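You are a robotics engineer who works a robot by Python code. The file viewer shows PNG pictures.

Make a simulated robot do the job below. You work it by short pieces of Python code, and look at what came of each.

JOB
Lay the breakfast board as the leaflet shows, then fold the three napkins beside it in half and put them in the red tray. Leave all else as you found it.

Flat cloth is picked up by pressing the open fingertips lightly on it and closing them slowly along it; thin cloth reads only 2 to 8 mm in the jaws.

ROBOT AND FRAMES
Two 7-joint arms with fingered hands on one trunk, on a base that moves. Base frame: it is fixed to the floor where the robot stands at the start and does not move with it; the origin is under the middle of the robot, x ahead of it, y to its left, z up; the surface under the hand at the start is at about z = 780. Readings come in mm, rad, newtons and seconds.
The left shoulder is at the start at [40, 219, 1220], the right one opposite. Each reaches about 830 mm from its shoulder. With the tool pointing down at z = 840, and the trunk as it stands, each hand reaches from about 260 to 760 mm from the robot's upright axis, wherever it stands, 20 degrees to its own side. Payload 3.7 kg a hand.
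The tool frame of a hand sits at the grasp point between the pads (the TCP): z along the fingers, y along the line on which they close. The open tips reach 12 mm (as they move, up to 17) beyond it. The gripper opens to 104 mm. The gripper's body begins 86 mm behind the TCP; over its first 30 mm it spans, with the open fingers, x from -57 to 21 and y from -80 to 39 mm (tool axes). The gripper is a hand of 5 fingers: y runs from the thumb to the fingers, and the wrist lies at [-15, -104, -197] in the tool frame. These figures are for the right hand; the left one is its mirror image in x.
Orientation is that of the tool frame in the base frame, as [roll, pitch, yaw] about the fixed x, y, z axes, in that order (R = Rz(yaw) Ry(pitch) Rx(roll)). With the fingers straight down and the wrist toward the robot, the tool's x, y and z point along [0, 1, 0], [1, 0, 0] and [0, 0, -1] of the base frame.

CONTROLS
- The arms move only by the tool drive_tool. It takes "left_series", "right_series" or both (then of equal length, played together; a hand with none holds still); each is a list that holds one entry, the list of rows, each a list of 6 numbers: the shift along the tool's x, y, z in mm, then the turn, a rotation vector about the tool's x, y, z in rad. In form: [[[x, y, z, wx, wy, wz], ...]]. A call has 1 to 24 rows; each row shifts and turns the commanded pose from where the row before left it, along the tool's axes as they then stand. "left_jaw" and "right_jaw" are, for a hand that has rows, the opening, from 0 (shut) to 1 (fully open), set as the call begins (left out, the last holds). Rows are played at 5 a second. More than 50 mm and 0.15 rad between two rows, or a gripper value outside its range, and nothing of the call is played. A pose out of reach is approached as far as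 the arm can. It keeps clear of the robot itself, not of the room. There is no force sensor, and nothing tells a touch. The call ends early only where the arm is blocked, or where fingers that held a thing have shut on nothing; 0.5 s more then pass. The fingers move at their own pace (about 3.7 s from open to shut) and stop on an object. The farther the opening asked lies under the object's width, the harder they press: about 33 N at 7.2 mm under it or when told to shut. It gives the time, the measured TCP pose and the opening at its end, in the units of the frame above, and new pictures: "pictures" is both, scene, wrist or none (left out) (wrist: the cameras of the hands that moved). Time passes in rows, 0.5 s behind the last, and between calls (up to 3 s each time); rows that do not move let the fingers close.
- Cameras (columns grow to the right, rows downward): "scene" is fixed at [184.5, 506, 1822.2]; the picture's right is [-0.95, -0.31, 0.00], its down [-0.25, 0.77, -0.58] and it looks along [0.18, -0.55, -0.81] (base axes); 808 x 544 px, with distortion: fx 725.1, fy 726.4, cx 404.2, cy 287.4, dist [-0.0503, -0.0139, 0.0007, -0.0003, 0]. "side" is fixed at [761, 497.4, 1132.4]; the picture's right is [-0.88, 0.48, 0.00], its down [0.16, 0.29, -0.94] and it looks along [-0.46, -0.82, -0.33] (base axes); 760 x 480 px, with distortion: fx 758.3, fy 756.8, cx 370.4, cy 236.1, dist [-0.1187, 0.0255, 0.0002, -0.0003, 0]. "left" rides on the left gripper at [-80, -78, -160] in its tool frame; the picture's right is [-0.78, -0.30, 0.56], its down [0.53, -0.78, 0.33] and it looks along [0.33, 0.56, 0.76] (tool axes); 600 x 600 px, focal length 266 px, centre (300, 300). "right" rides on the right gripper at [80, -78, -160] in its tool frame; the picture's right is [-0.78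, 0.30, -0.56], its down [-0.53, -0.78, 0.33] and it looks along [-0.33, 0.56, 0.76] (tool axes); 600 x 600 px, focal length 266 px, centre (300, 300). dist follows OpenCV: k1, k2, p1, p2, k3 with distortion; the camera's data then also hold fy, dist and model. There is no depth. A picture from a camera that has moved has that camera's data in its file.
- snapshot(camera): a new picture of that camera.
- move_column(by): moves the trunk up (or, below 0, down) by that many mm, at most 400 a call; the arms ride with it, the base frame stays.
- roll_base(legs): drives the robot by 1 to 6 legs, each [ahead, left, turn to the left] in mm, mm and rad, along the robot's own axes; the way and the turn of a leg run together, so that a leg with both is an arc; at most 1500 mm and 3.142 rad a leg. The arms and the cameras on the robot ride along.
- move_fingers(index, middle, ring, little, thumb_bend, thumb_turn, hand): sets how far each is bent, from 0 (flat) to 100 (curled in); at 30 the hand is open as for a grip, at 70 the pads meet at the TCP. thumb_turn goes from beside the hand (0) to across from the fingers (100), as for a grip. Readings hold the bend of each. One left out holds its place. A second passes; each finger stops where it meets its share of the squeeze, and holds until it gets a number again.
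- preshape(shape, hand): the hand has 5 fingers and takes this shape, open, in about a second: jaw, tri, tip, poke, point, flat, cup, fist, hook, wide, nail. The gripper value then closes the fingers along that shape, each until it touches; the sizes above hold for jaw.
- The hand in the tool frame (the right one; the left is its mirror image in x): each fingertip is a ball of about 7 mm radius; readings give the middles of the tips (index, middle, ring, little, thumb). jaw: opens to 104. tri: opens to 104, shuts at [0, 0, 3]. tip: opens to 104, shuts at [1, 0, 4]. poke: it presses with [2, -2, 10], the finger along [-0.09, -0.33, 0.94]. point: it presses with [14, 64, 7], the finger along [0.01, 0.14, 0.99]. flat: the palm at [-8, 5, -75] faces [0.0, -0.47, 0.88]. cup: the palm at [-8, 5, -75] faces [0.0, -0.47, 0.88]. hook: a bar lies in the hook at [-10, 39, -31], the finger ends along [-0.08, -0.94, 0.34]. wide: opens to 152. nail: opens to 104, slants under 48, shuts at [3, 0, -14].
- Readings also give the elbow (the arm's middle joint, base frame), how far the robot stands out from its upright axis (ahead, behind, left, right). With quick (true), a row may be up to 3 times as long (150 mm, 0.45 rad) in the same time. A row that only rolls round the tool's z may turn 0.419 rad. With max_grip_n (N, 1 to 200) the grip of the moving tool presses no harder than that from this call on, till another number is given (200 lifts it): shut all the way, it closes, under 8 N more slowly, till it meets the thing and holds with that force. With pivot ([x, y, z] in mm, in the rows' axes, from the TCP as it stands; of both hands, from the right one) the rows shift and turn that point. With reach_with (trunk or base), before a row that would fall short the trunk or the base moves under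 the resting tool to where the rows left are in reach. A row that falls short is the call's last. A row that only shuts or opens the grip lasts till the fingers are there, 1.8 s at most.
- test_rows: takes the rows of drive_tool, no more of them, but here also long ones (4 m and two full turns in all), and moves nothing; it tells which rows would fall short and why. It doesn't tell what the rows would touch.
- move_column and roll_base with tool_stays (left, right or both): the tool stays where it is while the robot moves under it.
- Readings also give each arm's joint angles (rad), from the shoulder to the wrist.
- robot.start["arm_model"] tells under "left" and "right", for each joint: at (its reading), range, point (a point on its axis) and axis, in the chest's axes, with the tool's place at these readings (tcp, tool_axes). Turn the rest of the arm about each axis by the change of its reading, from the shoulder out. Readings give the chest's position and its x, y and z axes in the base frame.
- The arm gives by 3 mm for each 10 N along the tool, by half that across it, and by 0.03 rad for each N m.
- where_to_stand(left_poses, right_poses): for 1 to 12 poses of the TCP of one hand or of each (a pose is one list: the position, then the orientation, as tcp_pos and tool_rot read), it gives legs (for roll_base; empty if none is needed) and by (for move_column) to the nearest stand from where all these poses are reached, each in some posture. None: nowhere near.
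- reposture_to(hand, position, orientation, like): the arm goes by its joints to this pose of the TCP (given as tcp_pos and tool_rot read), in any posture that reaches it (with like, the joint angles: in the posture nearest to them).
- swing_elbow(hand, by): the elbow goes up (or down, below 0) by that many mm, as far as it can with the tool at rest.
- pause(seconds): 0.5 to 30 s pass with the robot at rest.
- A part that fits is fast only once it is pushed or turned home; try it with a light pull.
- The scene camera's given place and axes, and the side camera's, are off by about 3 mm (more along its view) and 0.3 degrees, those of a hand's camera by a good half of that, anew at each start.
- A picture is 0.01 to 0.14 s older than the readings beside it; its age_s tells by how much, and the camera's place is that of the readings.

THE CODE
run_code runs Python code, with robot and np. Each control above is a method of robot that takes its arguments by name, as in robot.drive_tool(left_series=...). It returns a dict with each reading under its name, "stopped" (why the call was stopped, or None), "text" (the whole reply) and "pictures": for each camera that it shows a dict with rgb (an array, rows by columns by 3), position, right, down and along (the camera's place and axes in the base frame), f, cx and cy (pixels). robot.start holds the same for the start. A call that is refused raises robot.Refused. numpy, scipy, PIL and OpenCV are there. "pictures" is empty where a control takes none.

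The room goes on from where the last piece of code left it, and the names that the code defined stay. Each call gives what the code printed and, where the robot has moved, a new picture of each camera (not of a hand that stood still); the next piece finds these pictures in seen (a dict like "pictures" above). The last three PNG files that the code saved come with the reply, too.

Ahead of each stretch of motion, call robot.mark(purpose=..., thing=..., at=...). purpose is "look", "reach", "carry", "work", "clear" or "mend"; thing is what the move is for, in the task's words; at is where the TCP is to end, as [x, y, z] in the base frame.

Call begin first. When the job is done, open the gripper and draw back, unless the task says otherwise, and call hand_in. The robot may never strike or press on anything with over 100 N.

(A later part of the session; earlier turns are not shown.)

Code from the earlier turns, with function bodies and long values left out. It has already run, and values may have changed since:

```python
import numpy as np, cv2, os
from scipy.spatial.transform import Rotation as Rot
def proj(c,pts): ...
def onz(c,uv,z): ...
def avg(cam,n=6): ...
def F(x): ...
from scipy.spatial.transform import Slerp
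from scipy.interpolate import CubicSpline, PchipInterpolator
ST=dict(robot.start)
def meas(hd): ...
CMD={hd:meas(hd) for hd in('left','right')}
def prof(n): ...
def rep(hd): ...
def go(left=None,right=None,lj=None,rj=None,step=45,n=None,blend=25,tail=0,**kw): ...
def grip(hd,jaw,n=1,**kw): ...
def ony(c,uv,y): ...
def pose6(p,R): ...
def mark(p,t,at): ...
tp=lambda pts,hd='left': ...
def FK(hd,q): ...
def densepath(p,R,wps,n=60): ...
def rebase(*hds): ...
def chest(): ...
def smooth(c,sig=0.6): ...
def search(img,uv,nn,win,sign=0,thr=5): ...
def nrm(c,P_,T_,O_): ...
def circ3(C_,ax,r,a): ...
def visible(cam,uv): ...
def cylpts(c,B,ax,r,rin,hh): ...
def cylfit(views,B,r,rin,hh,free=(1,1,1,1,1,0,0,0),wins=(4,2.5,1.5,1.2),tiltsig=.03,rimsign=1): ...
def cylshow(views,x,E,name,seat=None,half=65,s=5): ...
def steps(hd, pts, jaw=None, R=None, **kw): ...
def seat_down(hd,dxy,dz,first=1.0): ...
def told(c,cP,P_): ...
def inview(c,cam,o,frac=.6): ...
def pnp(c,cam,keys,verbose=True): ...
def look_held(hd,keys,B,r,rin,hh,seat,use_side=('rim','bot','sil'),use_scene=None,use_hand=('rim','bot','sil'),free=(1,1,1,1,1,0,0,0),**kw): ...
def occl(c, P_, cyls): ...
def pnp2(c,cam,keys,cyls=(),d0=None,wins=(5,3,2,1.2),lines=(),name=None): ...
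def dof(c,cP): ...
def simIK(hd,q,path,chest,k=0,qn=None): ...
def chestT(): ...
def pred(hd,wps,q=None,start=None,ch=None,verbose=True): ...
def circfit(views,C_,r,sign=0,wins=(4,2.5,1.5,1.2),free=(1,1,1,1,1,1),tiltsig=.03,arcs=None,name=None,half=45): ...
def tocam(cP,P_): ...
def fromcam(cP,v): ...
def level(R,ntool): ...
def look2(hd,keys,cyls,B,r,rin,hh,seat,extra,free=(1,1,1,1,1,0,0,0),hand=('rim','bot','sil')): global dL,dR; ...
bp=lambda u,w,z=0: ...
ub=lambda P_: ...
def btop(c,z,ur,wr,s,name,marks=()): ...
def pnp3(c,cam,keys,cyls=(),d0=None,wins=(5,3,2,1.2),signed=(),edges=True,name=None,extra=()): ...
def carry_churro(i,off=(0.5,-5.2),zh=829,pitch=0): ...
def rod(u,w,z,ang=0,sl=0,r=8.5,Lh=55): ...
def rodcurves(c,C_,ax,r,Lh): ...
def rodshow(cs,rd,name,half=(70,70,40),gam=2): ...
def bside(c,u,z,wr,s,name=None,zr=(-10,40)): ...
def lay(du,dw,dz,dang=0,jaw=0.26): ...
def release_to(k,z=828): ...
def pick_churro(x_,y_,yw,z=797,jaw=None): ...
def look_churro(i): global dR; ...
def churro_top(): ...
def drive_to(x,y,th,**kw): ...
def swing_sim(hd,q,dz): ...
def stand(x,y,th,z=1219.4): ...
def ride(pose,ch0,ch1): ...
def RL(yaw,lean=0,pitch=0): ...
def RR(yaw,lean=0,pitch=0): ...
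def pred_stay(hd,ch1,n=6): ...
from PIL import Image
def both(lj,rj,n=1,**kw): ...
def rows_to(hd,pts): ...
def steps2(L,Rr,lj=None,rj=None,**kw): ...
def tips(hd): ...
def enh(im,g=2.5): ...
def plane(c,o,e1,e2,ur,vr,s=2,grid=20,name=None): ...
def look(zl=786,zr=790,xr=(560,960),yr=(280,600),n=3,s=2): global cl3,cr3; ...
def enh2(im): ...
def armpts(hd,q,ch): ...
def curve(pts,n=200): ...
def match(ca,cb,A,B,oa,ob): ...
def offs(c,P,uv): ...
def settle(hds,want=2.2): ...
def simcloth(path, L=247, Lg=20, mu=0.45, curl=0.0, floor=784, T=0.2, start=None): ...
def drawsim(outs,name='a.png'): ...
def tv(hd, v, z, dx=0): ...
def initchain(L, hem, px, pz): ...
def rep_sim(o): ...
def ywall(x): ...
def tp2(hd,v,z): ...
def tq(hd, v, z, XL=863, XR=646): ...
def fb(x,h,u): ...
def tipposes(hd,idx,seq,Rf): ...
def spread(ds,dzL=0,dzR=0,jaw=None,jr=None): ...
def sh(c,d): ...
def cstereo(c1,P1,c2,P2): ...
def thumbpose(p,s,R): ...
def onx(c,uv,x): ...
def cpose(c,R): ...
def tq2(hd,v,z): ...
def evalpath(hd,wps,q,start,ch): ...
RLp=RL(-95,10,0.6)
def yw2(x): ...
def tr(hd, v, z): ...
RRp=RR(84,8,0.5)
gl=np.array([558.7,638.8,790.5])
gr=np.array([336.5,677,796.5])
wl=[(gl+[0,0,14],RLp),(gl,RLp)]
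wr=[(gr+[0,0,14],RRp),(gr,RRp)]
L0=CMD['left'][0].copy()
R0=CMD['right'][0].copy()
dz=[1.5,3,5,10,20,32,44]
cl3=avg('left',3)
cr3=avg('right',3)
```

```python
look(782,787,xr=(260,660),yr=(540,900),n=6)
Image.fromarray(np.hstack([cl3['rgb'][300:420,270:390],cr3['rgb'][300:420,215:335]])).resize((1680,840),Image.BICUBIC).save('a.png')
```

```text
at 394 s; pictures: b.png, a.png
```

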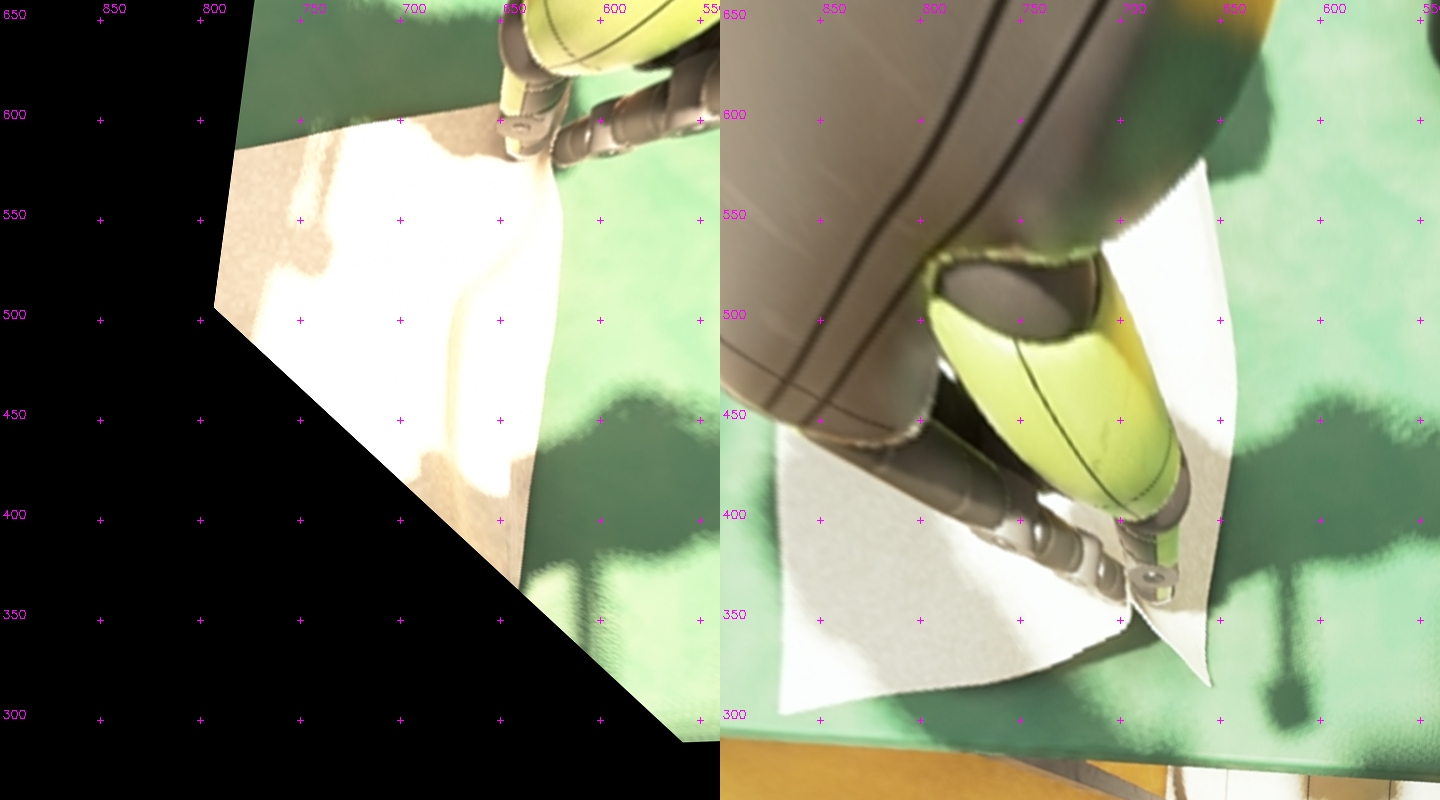

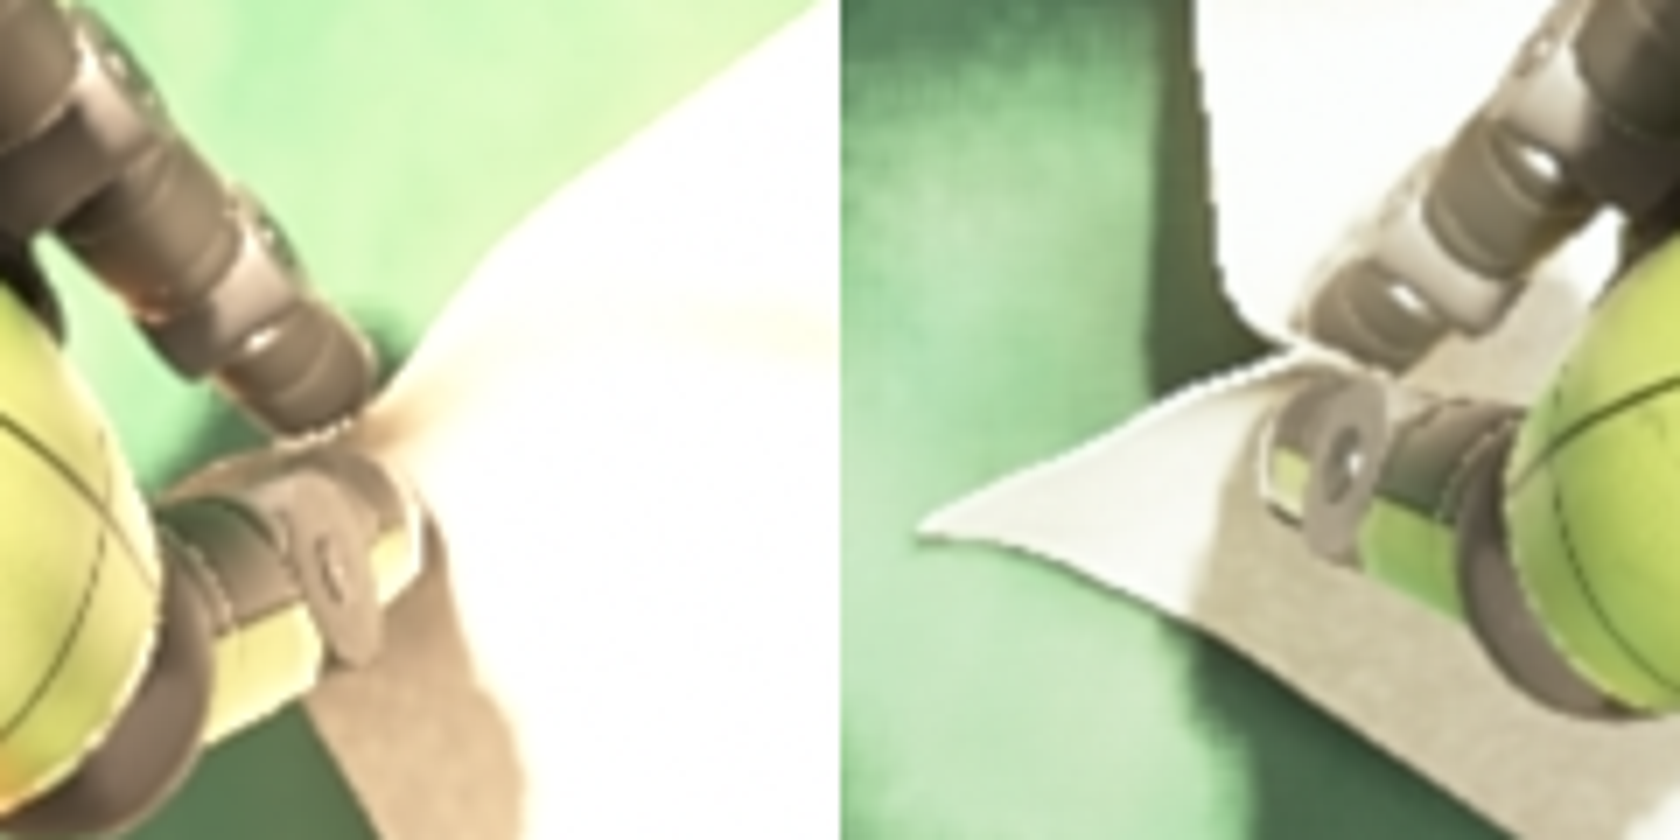

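```python
wl=[(np.array([558.7,618,930.]),RLp),(np.array([558.7,570,1050.]),RL(-95,14,0))]
wr=[(np.array([337,656,938.]),RRp),(np.array([337,608,1058.]),RR(84,9,2))]
pred('left',wl); pred('right',wr)
mark('carry','white napkin',(868,400,812))
go(left=wl,right=wr,n=9,blend=40)
tips('left'); tips('right'); print(ST['left_elbow'])
cl3=avg('left',1); cr3=avg('right',1)
Image.fromarray(np.hstack([enh(cl3['rgb'],1.3)[150:550,200:600],enh(cr3['rgb'],1.3)[200:600,100:500]])).resize((1600,800),Image.BICUBIC).save('a.png')
```

```text
[559. 618. 930.] q [ 1.23  0.68 -1.26  1.12  1.9  -1.22 -1.43] elb [ 272.  822. 1140.] ey 803.0 822.0 ez 1099.0 margin j6 0.79 res 0.0
Traceback (most recent call last):
  File "code183", line 3, in <module>
    pred('left',wl); pred('right',wr)
    ~~~~^^^^^^^^^^^
  File "code28", line 9, in pred
    pa=[(cR.T@(a-cp),cR.T@b) for a,b in densepath(p,R,[(w[0],Rw)],20)]
                                        ~~~~~~~~~^^^^^^^^^^^^^^^^^^^^
  File "code12", line 35, in densepath
    ss,pp,sl=dense(p,R,wps); return [(pp[i],sl(min(ss[i],sl.times[-1])).as_matrix()) for i in np.linspace(0,599,n).astype(int)]
             ~~~~~^^^^^^^^^
  File "code8", line 19, in dense
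    d=[max(np.linalg.norm(P[i+1]-P[i]),Rot.from_matrix(Rs[i].T@Rs[i+1]).magnitude()*330,1e-3) for i in range(len(P)-1)]
                                       ~~~~~~~~~~~~~~~^^^^^^^^^^^^^^^^^
ValueError: Expected `matrix` to have shape (3, 3) or (N, 3, 3), got (3,)
at 394 s; pictures: none, as the robot has not moved
```

```python
R0=np.array([[0,1,0],[1,0,0],[0,0,-1.]])
print(np.abs(RL(-95,10,0.6)-RLp).max(),np.abs(RR(84,8,0.5)-RRp).max())
```

```text
0.0 0.0
at 394 s; pictures: none, as the robot has not moved
```

```python
wl=[(np.array([558.7,612,930.]),RLp),(np.array([558.7,570,1050.]),RL(-95,14,0))]
wr=[(np.array([337,650,938.]),RRp),(np.array([337,608,1058.]),RR(84,9,2))]
pred('left',wl); pred('right',wr)
mark('carry','white napkin',(868,400,812))
go(left=wl,right=wr,n=9,blend=40)
tips('left'); tips('right'); print(ST['left_elbow'])
cl3=avg('left',1); cr3=avg('right',1)
Image.fromarray(np.hstack([enh(cl3['rgb'],1.3)[150:550,200:600],enh(cr3['rgb'],1.3)[200:600,100:500]])).resize((1600,800),Image.BICUBIC).save('a.png')
```

```text
[559. 612. 930.] q [ 1.23  0.67 -1.26  1.13  1.89 -1.21 -1.42] elb [ 273.  820. 1139.] ey 803.0 820.0 ez 1099.0 margin j6 0.79 res 0.0
[ 559.  570. 1050.] q [ 1.43  0.67 -1.24  1.3   1.87 -1.27 -1.18] elb [ 285.  820. 1190.] ey 820.0 824.0 ez 1139.0 margin j6 0.73 res 0.0
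[337. 650. 938.] q [ 1.12 -0.12 -1.42  1.58  0.88 -1.13  0.14] elb [ 312.  256. 1088.] ey 256.0 281.0 ez 1049.0 margin j2 0.20 res 0.0
[ 337.  608. 1058.] q [ 1.3  -0.03 -1.23  1.79  1.06 -1.33  0.2 ] elb [ 336.  228. 1143.] ey 228.0 256.0 ez 1088.0 margin j2 0.28 res 0.0
left t 395.8 pos [ 558.4  569.5 1050.2] err [-0.3 -0.5  0.2] [-0.002  0.002 -0.002] w 2.0 q [1.44, 0.681, -1.251, 1.311, 1.88, -1.271, -1.175] stop None
right t 395.8 pos [ 337.1  607.7 1057.8] err [ 0.1 -0.3 -0.2] [-0.005  0.005 -0.   ] w 0.0 q [1.538, 0.021, -1.431, 1.791, 1.218, -1.112, 0.314] stop None
left tool [[-3.1, -5.8, 0.4], [0.3, -19.6, 1.8]] base [[556.0, 575.5, 1049.1], [560.9, 589.0, 1048.5]]
right tool [[2.3, 3.4, 3.8], [0.1, -10.5, 4.3]] base [[335.8, 611.4, 1053.8], [336.6, 597.3, 1053.2]]
[281.8, 819.1, 1192.1]
at 396 s; pictures: scene, right, left, side, a.png
```

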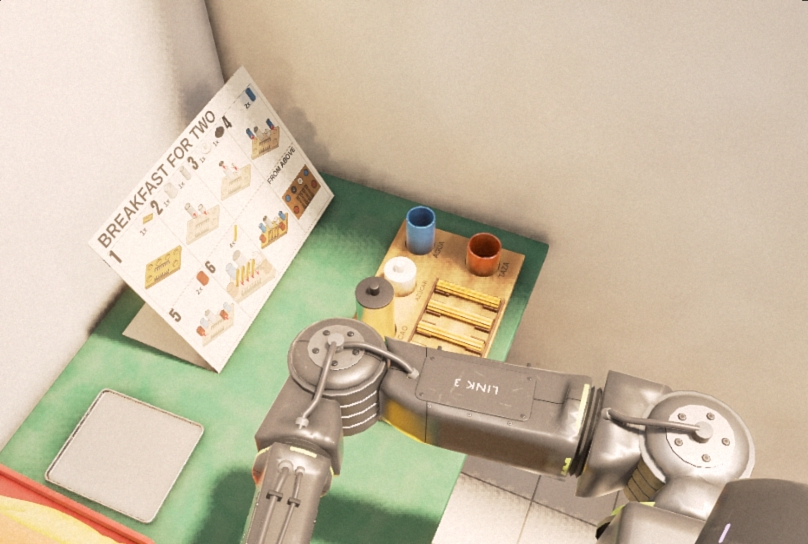

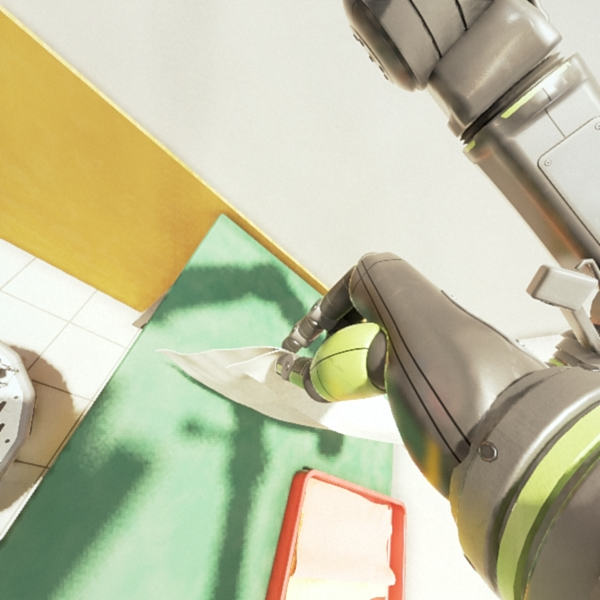

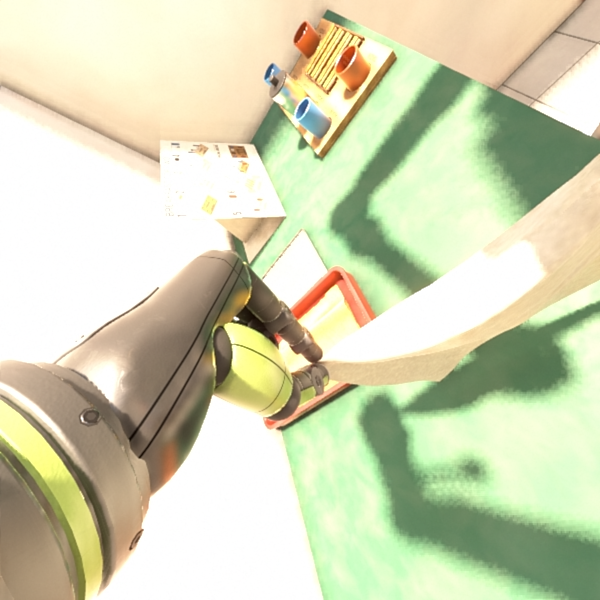

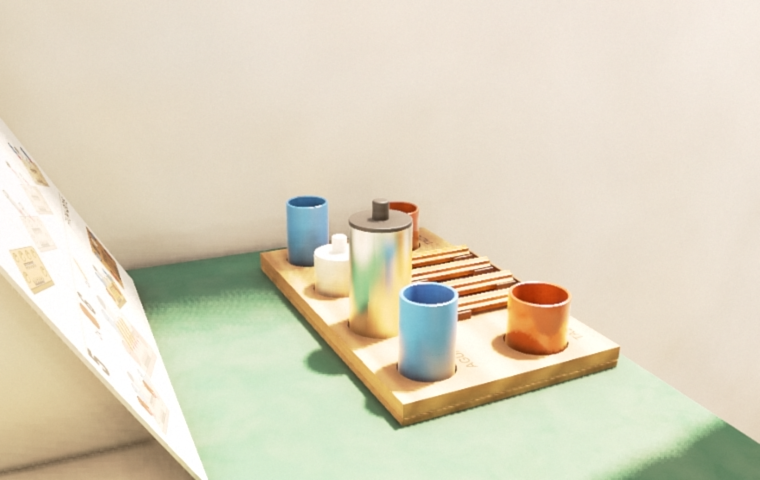

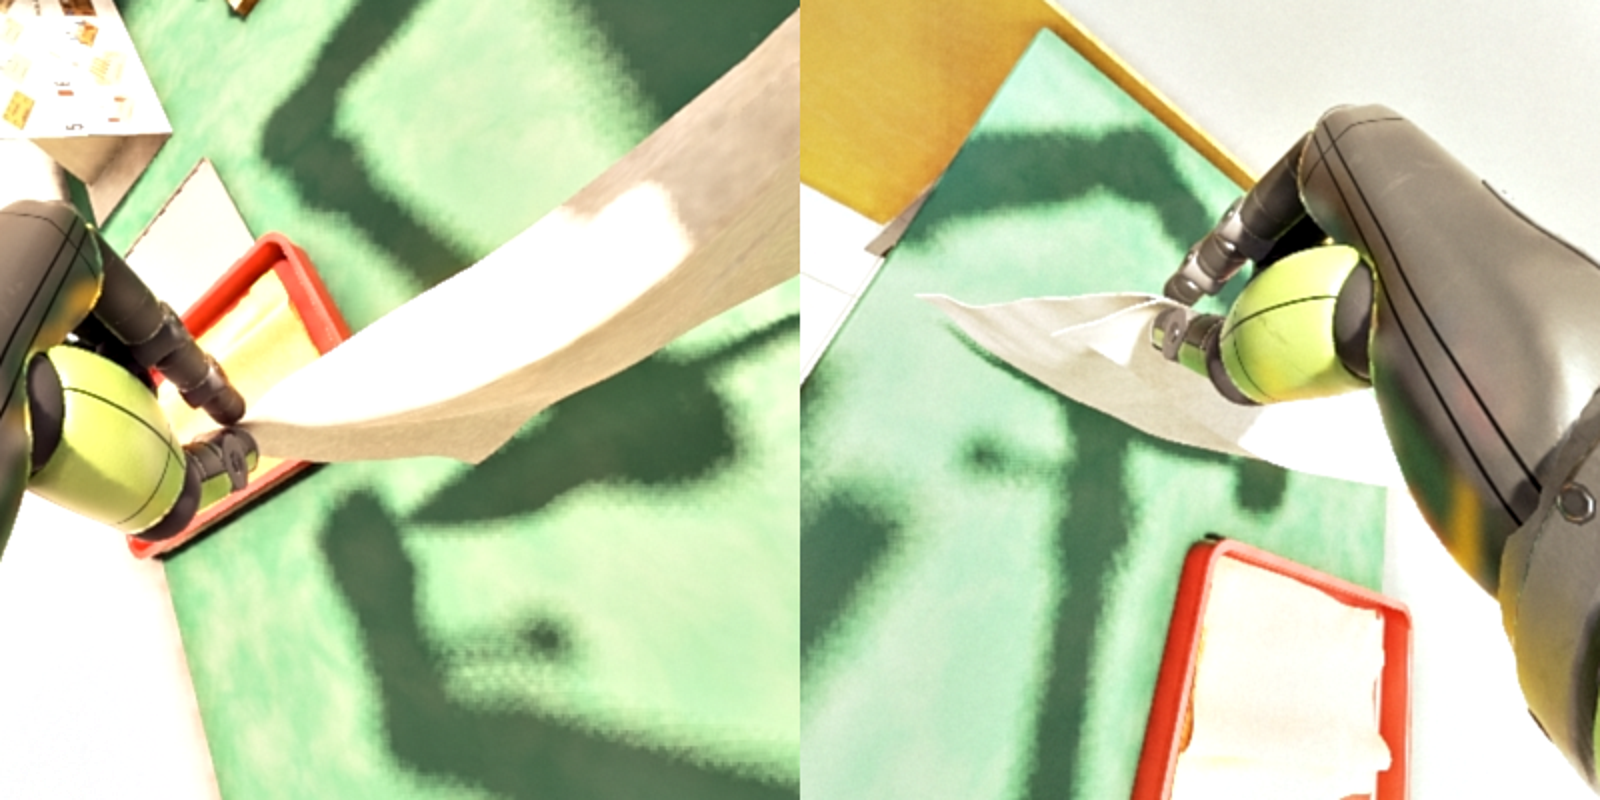

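```python
cl3=avg('left',4); cr3=avg('right',4)
PLt=np.array([558.4,582.2,1048.8]); PRt=np.array([336.2,604.3,1053.5])
# vertical plane through both pinches, in each hand's told frame (right = left + (5,14,6))
e1=(PLt+[5,14,6]-PRt); e1[2]=0; e1/=np.linalg.norm(e1); print(e1,np.linalg.norm(PLt+[5,14,6]-PRt))
t1=plane(cl3,PLt,e1,[0,0,1],(-280,80),(-290,40),2); t2=plane(cr3,PRt,e1,[0,0,1],(-80,280),(-290,40),2)
Image.fromarray(np.hstack([t1,t2])).save('b.png')
Image.fromarray(cl3['rgb'][140:440,280:600]).resize((1120,1050),Image.BICUBIC).save('a.png')
Image.fromarray(enh(cr3['rgb'],2)[320:470,140:420]).resize((1400,750),Image.BICUBIC).save('c.png')
```

```text
[ 0.99936509 -0.03562877  0.        ] 227.3480591516013
at 398 s; pictures: b.png, a.png, c.png
```

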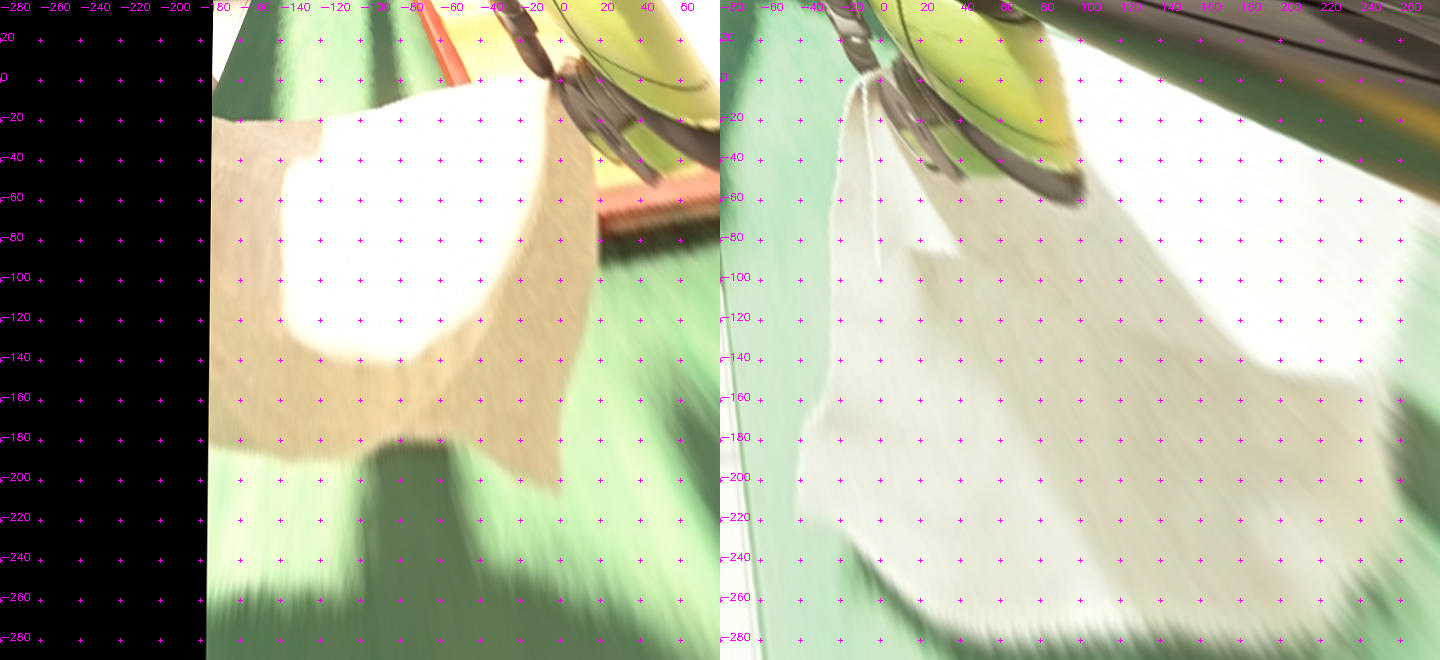

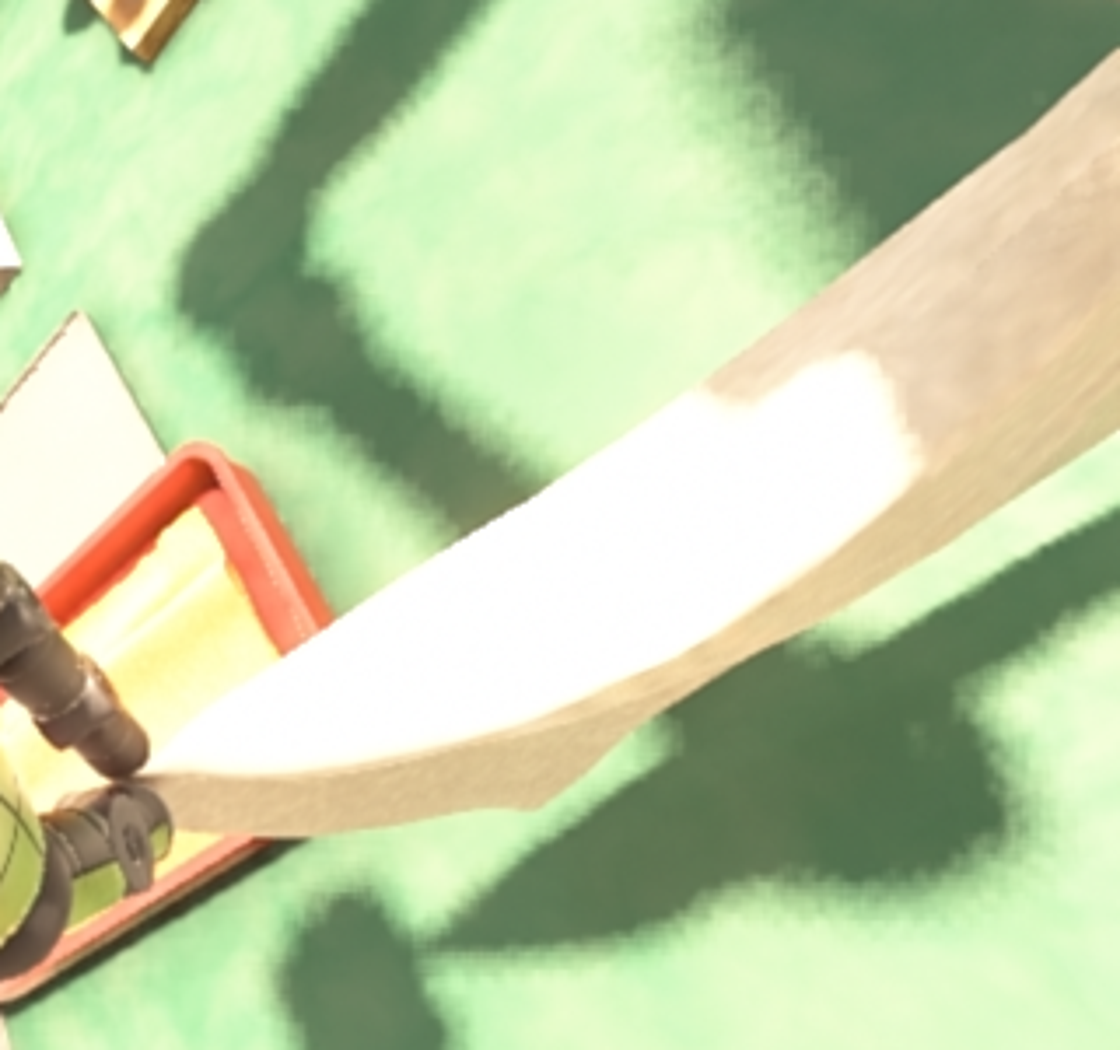

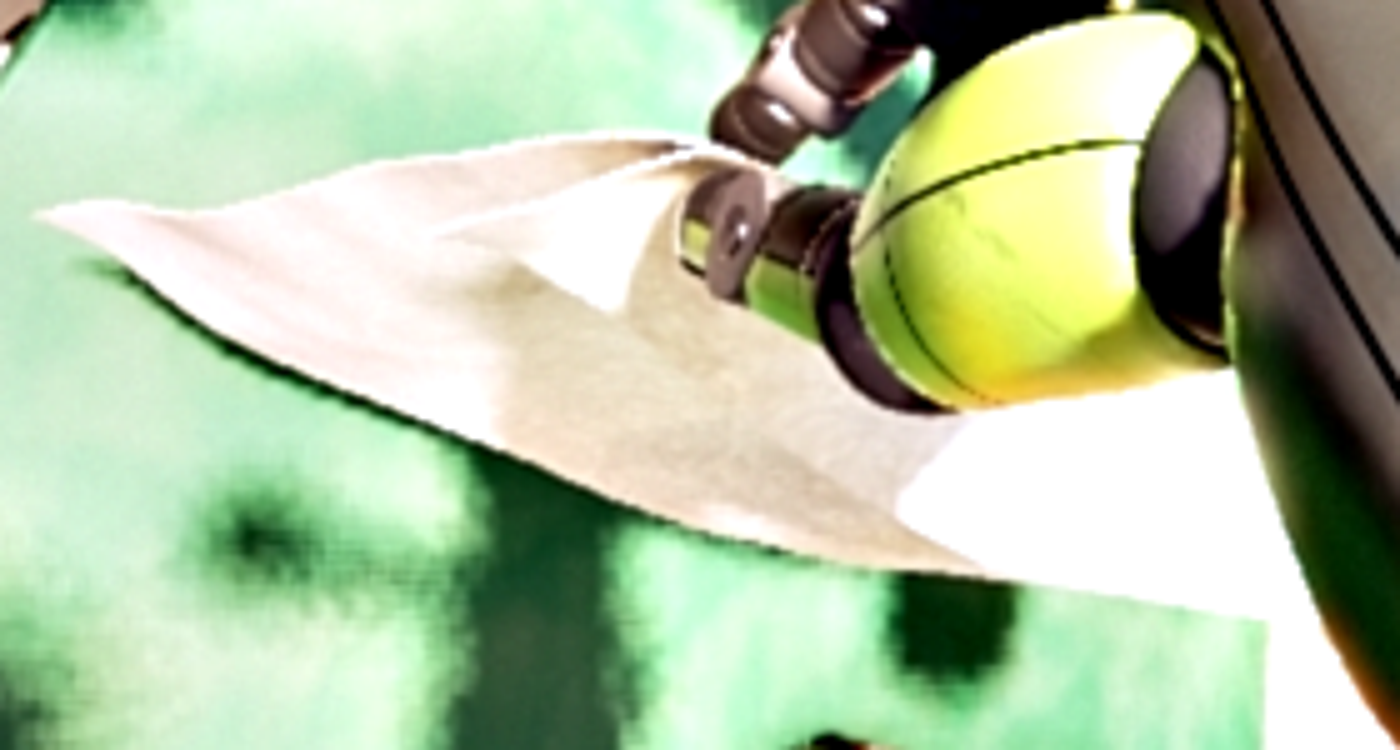

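```python
S_=onz(cl3,(400,411.4),782)[0]; Ld=np.array([0.416,0.22,-1])
ts=np.arange(0,120,0.5); U=proj(cl3,S_-ts[:,None]*Ld); d=np.linalg.norm(U-[434.3,370.9],axis=1); i=d.argmin(); print(S_,S_-ts[i]*Ld,d[i],'drop',1048.8-(782+ts[i]))
OFL=np.array([-1.4,-12.7,1.1]); OFR=np.array([1.2,-3.5,4.05])
XL3,XR3=872,646
def trp(hd,v,z,R,dx=0):
    x=(XL3 if hd=='left' else XR3)+dx+0.078*(v-80); y=yw2(x)+v
    p=np.array((x,y-7,z) if hd=='left' else (x+5,y+7,z+5.5))
    return (p-R@(OFL if hd=='left' else OFR),R)
RLc=RL(-94.5,22,0); RRc=RR(85.5,12,3)
comb2=[(-40,1042),(-33,1014),(-2,1004),(30,995),(62,982),(92,966),(118,948),(140,927),(156,906),(164,890)]
ch1=chestT(); ch2=stand(207+6,461,-0.17)
for hd,Rr_ in (('left',RLc),('right',RRc)):
    st_=ride(meas(hd),ch1,ch2); print(hd,st_[0].round())
    pred(hd,[trp(hd,*p,Rr_) for p in comb2[:1]+comb2[4:5]+comb2[-1:]+[(75,812)]],start=st_,ch=ch2)
w=trp('left',-40,1042,RLc); print([(nm,(w[0]+w[1]@v).round().tolist()) for nm,v in (('cam',[-80,-78,-160]),('little',[53,20,-45]),('body',[57,0,-86]),('body2',[57,39,-86]))],'wall',890+0.08*w[0][1])
w=trp('left',75,812,RLc); print([(nm,(w[0]+w[1]@v).round().tolist()) for nm,v in (('cam',[-80,-78,-160]),('little',[53,20,-45]),('body',[57,0,-86]))],'wall',890+0.08*w[0][1])
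```

```text
[653.80772794 590.28912816 782.        ] [642.99172794 584.56912816 808.        ] 52.45414745411392 drop 240.79999999999995
left [ 800.  514. 1052.]
[ 863.  261. 1044.] q [ 1.54 -0.15 -1.33  0.45  1.68 -0.99 -1.12] elb [ 583.  554. 1214.] ey 554.0 808.0 ez 1192.0 margin j2 0.26 res 0.0
[870. 362. 984.] q [ 1.4   0.22 -1.36  0.88  1.65 -0.92 -1.08] elb [ 602.  669. 1170.] ey 554.0 669.0 ez 1170.0 margin j2 0.26 res 0.0
[878. 464. 892.] q [ 1.21  0.41 -1.31  0.91  1.72 -0.85 -1.34] elb [ 584.  732. 1120.] ey 669.0 732.0 ez 1120.0 margin j2 0.62 res 0.0
[871. 375. 814.] q [ 1.14  0.04 -1.28  0.43  1.76 -0.76 -1.56] elb [ 573.  616. 1092.] ey 616.0 732.0 ez 1092.0 margin j4 0.39 res 0.0
right [ 588.  590. 1059.]
[ 642.  308. 1052.] q [ 1.39  0.8  -1.26  1.86  1.77 -1.1  -0.72] elb [ 407.  -10. 1184.] ey -10.0 198.0 ez 1184.0 margin j2 0.43 res 0.0
[650. 410. 992.] q [ 1.33  0.54 -1.39  1.82  1.51 -0.96 -0.51] elb [ 461.   49. 1157.] ey -10.0 49.0 ez 1157.0 margin j4 0.65 res 0.0
[658. 511. 900.] q [ 1.2   0.23 -1.52  1.58  1.27 -0.81 -0.41] elb [ 493.  137. 1107.] ey 49.0 137.0 ez 1107.0 margin j2 0.63 res 0.0
[651. 423. 822.] q [ 1.06  0.44 -1.56  1.58  1.35 -0.68 -0.69] elb [ 448.   79. 1078.] ey 79.0 137.0 ez 1078.0 margin j2 0.63 res 0.0
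[('cam', [735.0, 349.0, 1162.0]), ('little', [893.0, 238.0, 1105.0]), ('body', [883.0, 259.0, 1145.0]), ('body2', [880.0, 220.0, 1145.0])] wall 910.8698972700877
[('cam', [744.0, 463.0, 932.0]), ('little', [902.0, 353.0, 875.0]), ('body', [892.0, 374.0, 915.0])] wall 920.0139244700877
at 398 s; pictures: none, as the robot has not moved
```

```python
drive_to(207,460,-0.17)
RLc=RL(-94.5,24,0)
way=[(120,1072),(20,1072),(-42,1060)]
wl=[trp('left',*p,RLc,dx=d) for p,d in zip(way,(-25,-6,-2))]; wr=[trp('right',*p,RRc,dx=d) for p,d in zip(way,(-25,-6,-2))]
print(np.round([w[0] for w in wl]),np.round([w[0] for w in wr]))
# same progress for both hands: explicit rows along a smooth curve
def curve2(hd,wps,n):
    p,R=CMD[hd]; P=np.array([p]+[w[0] for w in wps]); Rs=Rot.from_matrix([R]+[w[1] for w in wps]); return P,Rs
def sync(wl,wr,n):
    Pl,Rl=curve2('left',wl,n); Pr,Rr=curve2('right',wr,n)
    d=np.r_[0,np.cumsum(np.maximum(np.linalg.norm(np.diff(Pl,axis=0),axis=1),np.linalg.norm(np.diff(Pr,axis=0),axis=1)))]
    u=np.minimum(prof(n)*d[-1],d[-1]); out=[]
    for P,Rs in ((Pl,Rl),(Pr,Rr)):
        c=PchipInterpolator(d,P); s=Slerp(d,Rs); out.append([(c(x),s(x).as_matrix()) for x in u])
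    return out
Lp,Rp_=sync(wl,wr,13)
dist=[np.linalg.norm((a[0]+a[1]@OFL+[5,14,5.5])-(b[0]+b[1]@OFR)) for a,b in zip(Lp,Rp_)]; print(np.round(dist,1))
print(np.linalg.norm((CMD['left'][0]+CMD['left'][1]@OFL+[5,14,5.5])-(CMD['right'][0]+CMD['right'][1]@OFR)))
```

```text
None [201.9, 465.2, -0.167] [794.1, 517.9, 1049.5] [582.0, 594.1, 1057.9]
[[ 850.  422. 1074.]
 [ 861.  321. 1074.]
 [ 860.  259. 1062.]] [[ 630.  469. 1082.]
 [ 641.  369. 1082.]
 [ 640.  307. 1070.]]
[225.7 225.9 226.5 226.9 227.1 226.7 226.6 226.6 226.7 226.7 226.7 226.7
 226.7]
225.64692171948565
at 401 s; pictures: scene, right, left, side
```

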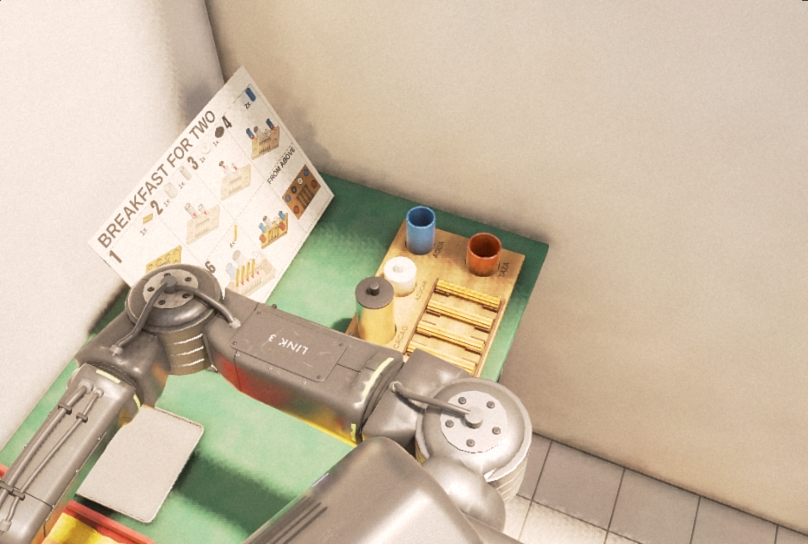

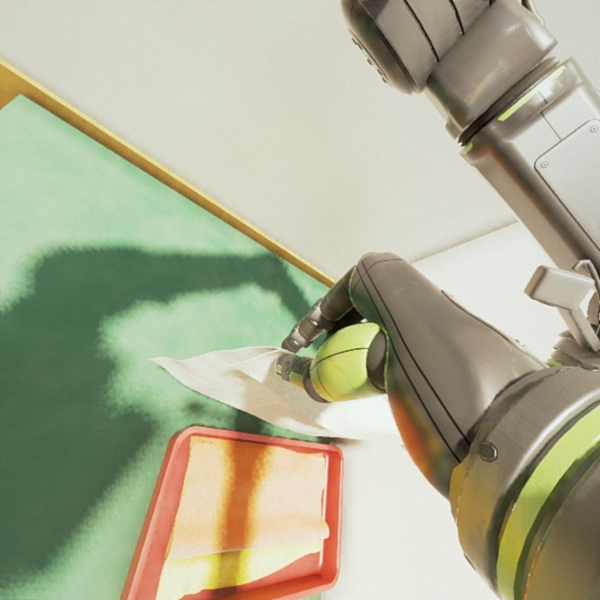

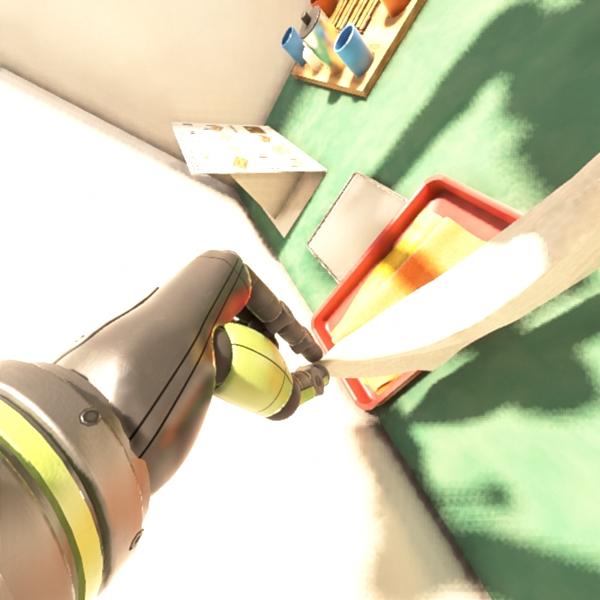

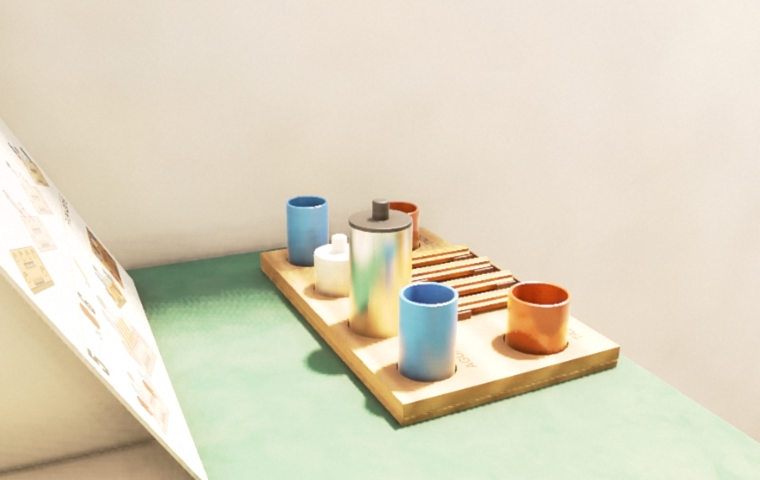

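```python
pred('left',wl+[trp('left',-33,1014,RLc)]); 
steps2(Lp,Rp_)
tips('left'); tips('right')
```

```text
[ 850.  422. 1074.] q [ 1.52  0.44 -1.32  1.17  1.65 -1.04 -0.95] elb [ 593.  740. 1207.] ey 740.0 812.0 ez 1190.0 margin j6 0.74 res 0.0
[ 861.  321. 1074.] q [ 1.55  0.11 -1.33  0.81  1.63 -1.01 -0.99] elb [ 598.  636. 1218.] ey 636.0 740.0 ez 1207.0 margin j2 0.51 res 0.0
[ 860.  259. 1062.] q [ 1.57 -0.16 -1.31  0.44  1.65 -0.99 -1.12] elb [ 576.  554. 1222.] ey 554.0 636.0 ez 1218.0 margin j2 0.24 res 0.0
[ 863.  268. 1016.] q [ 1.48 -0.12 -1.33  0.49  1.64 -0.92 -1.14] elb [ 580.  566. 1196.] ey 554.0 566.0 ez 1196.0 margin j2 0.24 res 0.0
left t 405.6 pos [ 859.5  259.1 1061.1] err [-0.8  0.1 -0.5] [ 0.001 -0.    -0.002] w 2.0 q [1.576, -0.12, -1.379, 0.508, 1.705, -0.969, -1.086] stop None
right t 405.6 pos [ 639.4  306.2 1070.6] err [-0.7 -0.4  0.7] [0. 0. 0.] w 0.0 q [1.396, 0.784, -1.199, 1.852, 1.78, -1.164, -0.709] stop None
left tool [[-3.1, -5.8, 0.4], [0.3, -19.6, 1.8]] base [[857.3, 265.1, 1059.5], [862.1, 278.6, 1059.6]]
right tool [[2.3, 3.4, 3.8], [0.1, -10.5, 4.3]] base [[638.2, 309.9, 1066.6], [639.4, 295.9, 1065.8]]
at 406 s; pictures: scene, right, left, side
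```

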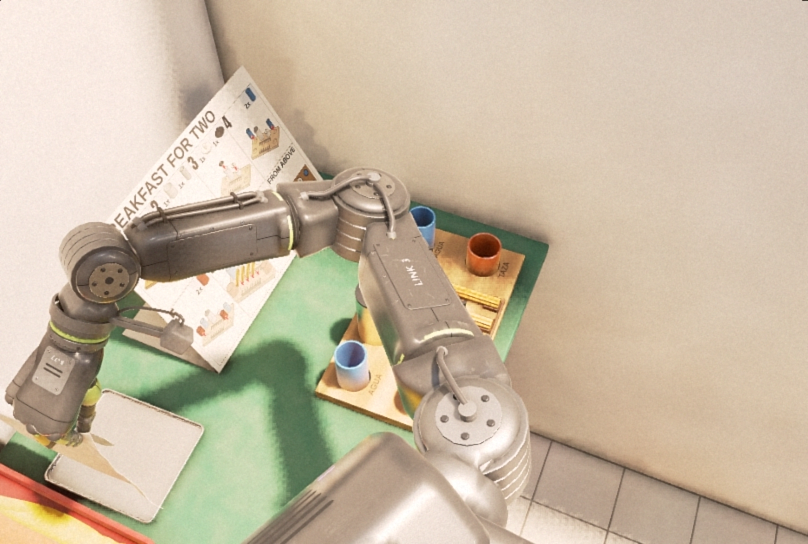

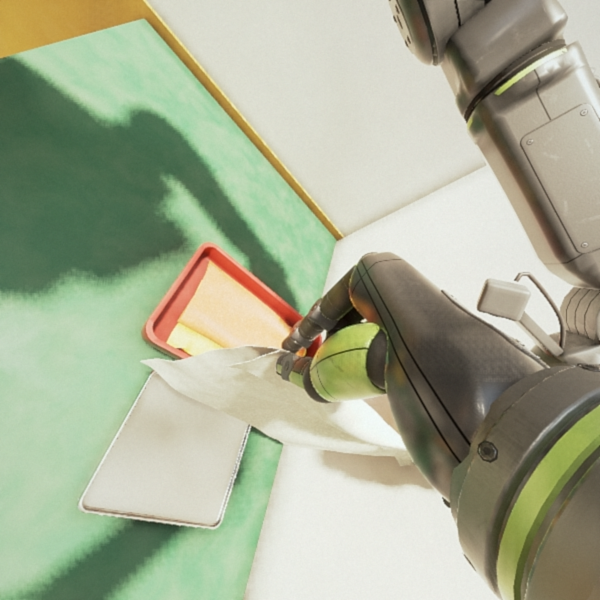

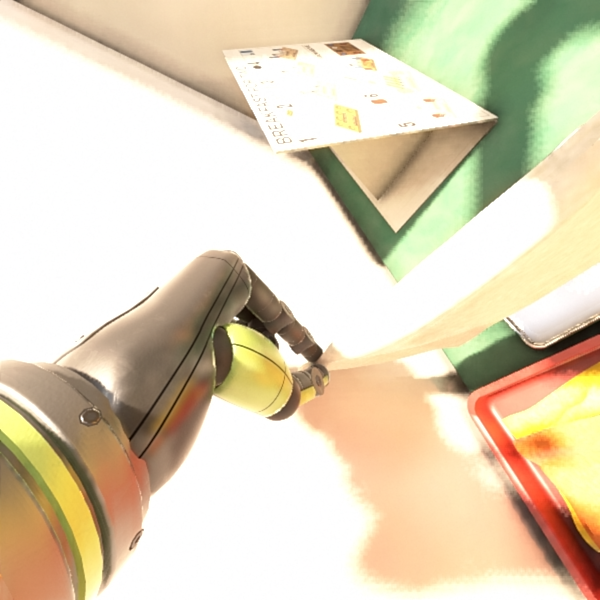

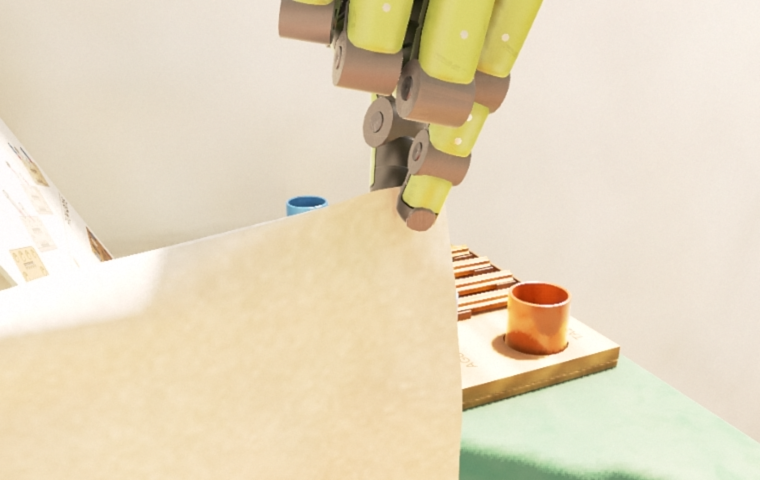

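```python
sc9=avg('scene',4); cr9=avg('right',4); cl9=avg('left',4); sd9=avg('side',2)
Image.fromarray(enh(sc9['rgb'],2)[390:544,0:200]).resize((1200,924),Image.BICUBIC).save('a.png')
Image.fromarray(enh(cr9['rgb'],2)[330:490,130:430]).resize((1500,800),Image.BICUBIC).save('b.png')
Image.fromarray(enh(cl9['rgb'],2)[100:400,290:600]).resize((1085,1050),Image.BICUBIC).save('c.png')
```

```text
at 407 s; pictures: a.png, b.png, c.png
```

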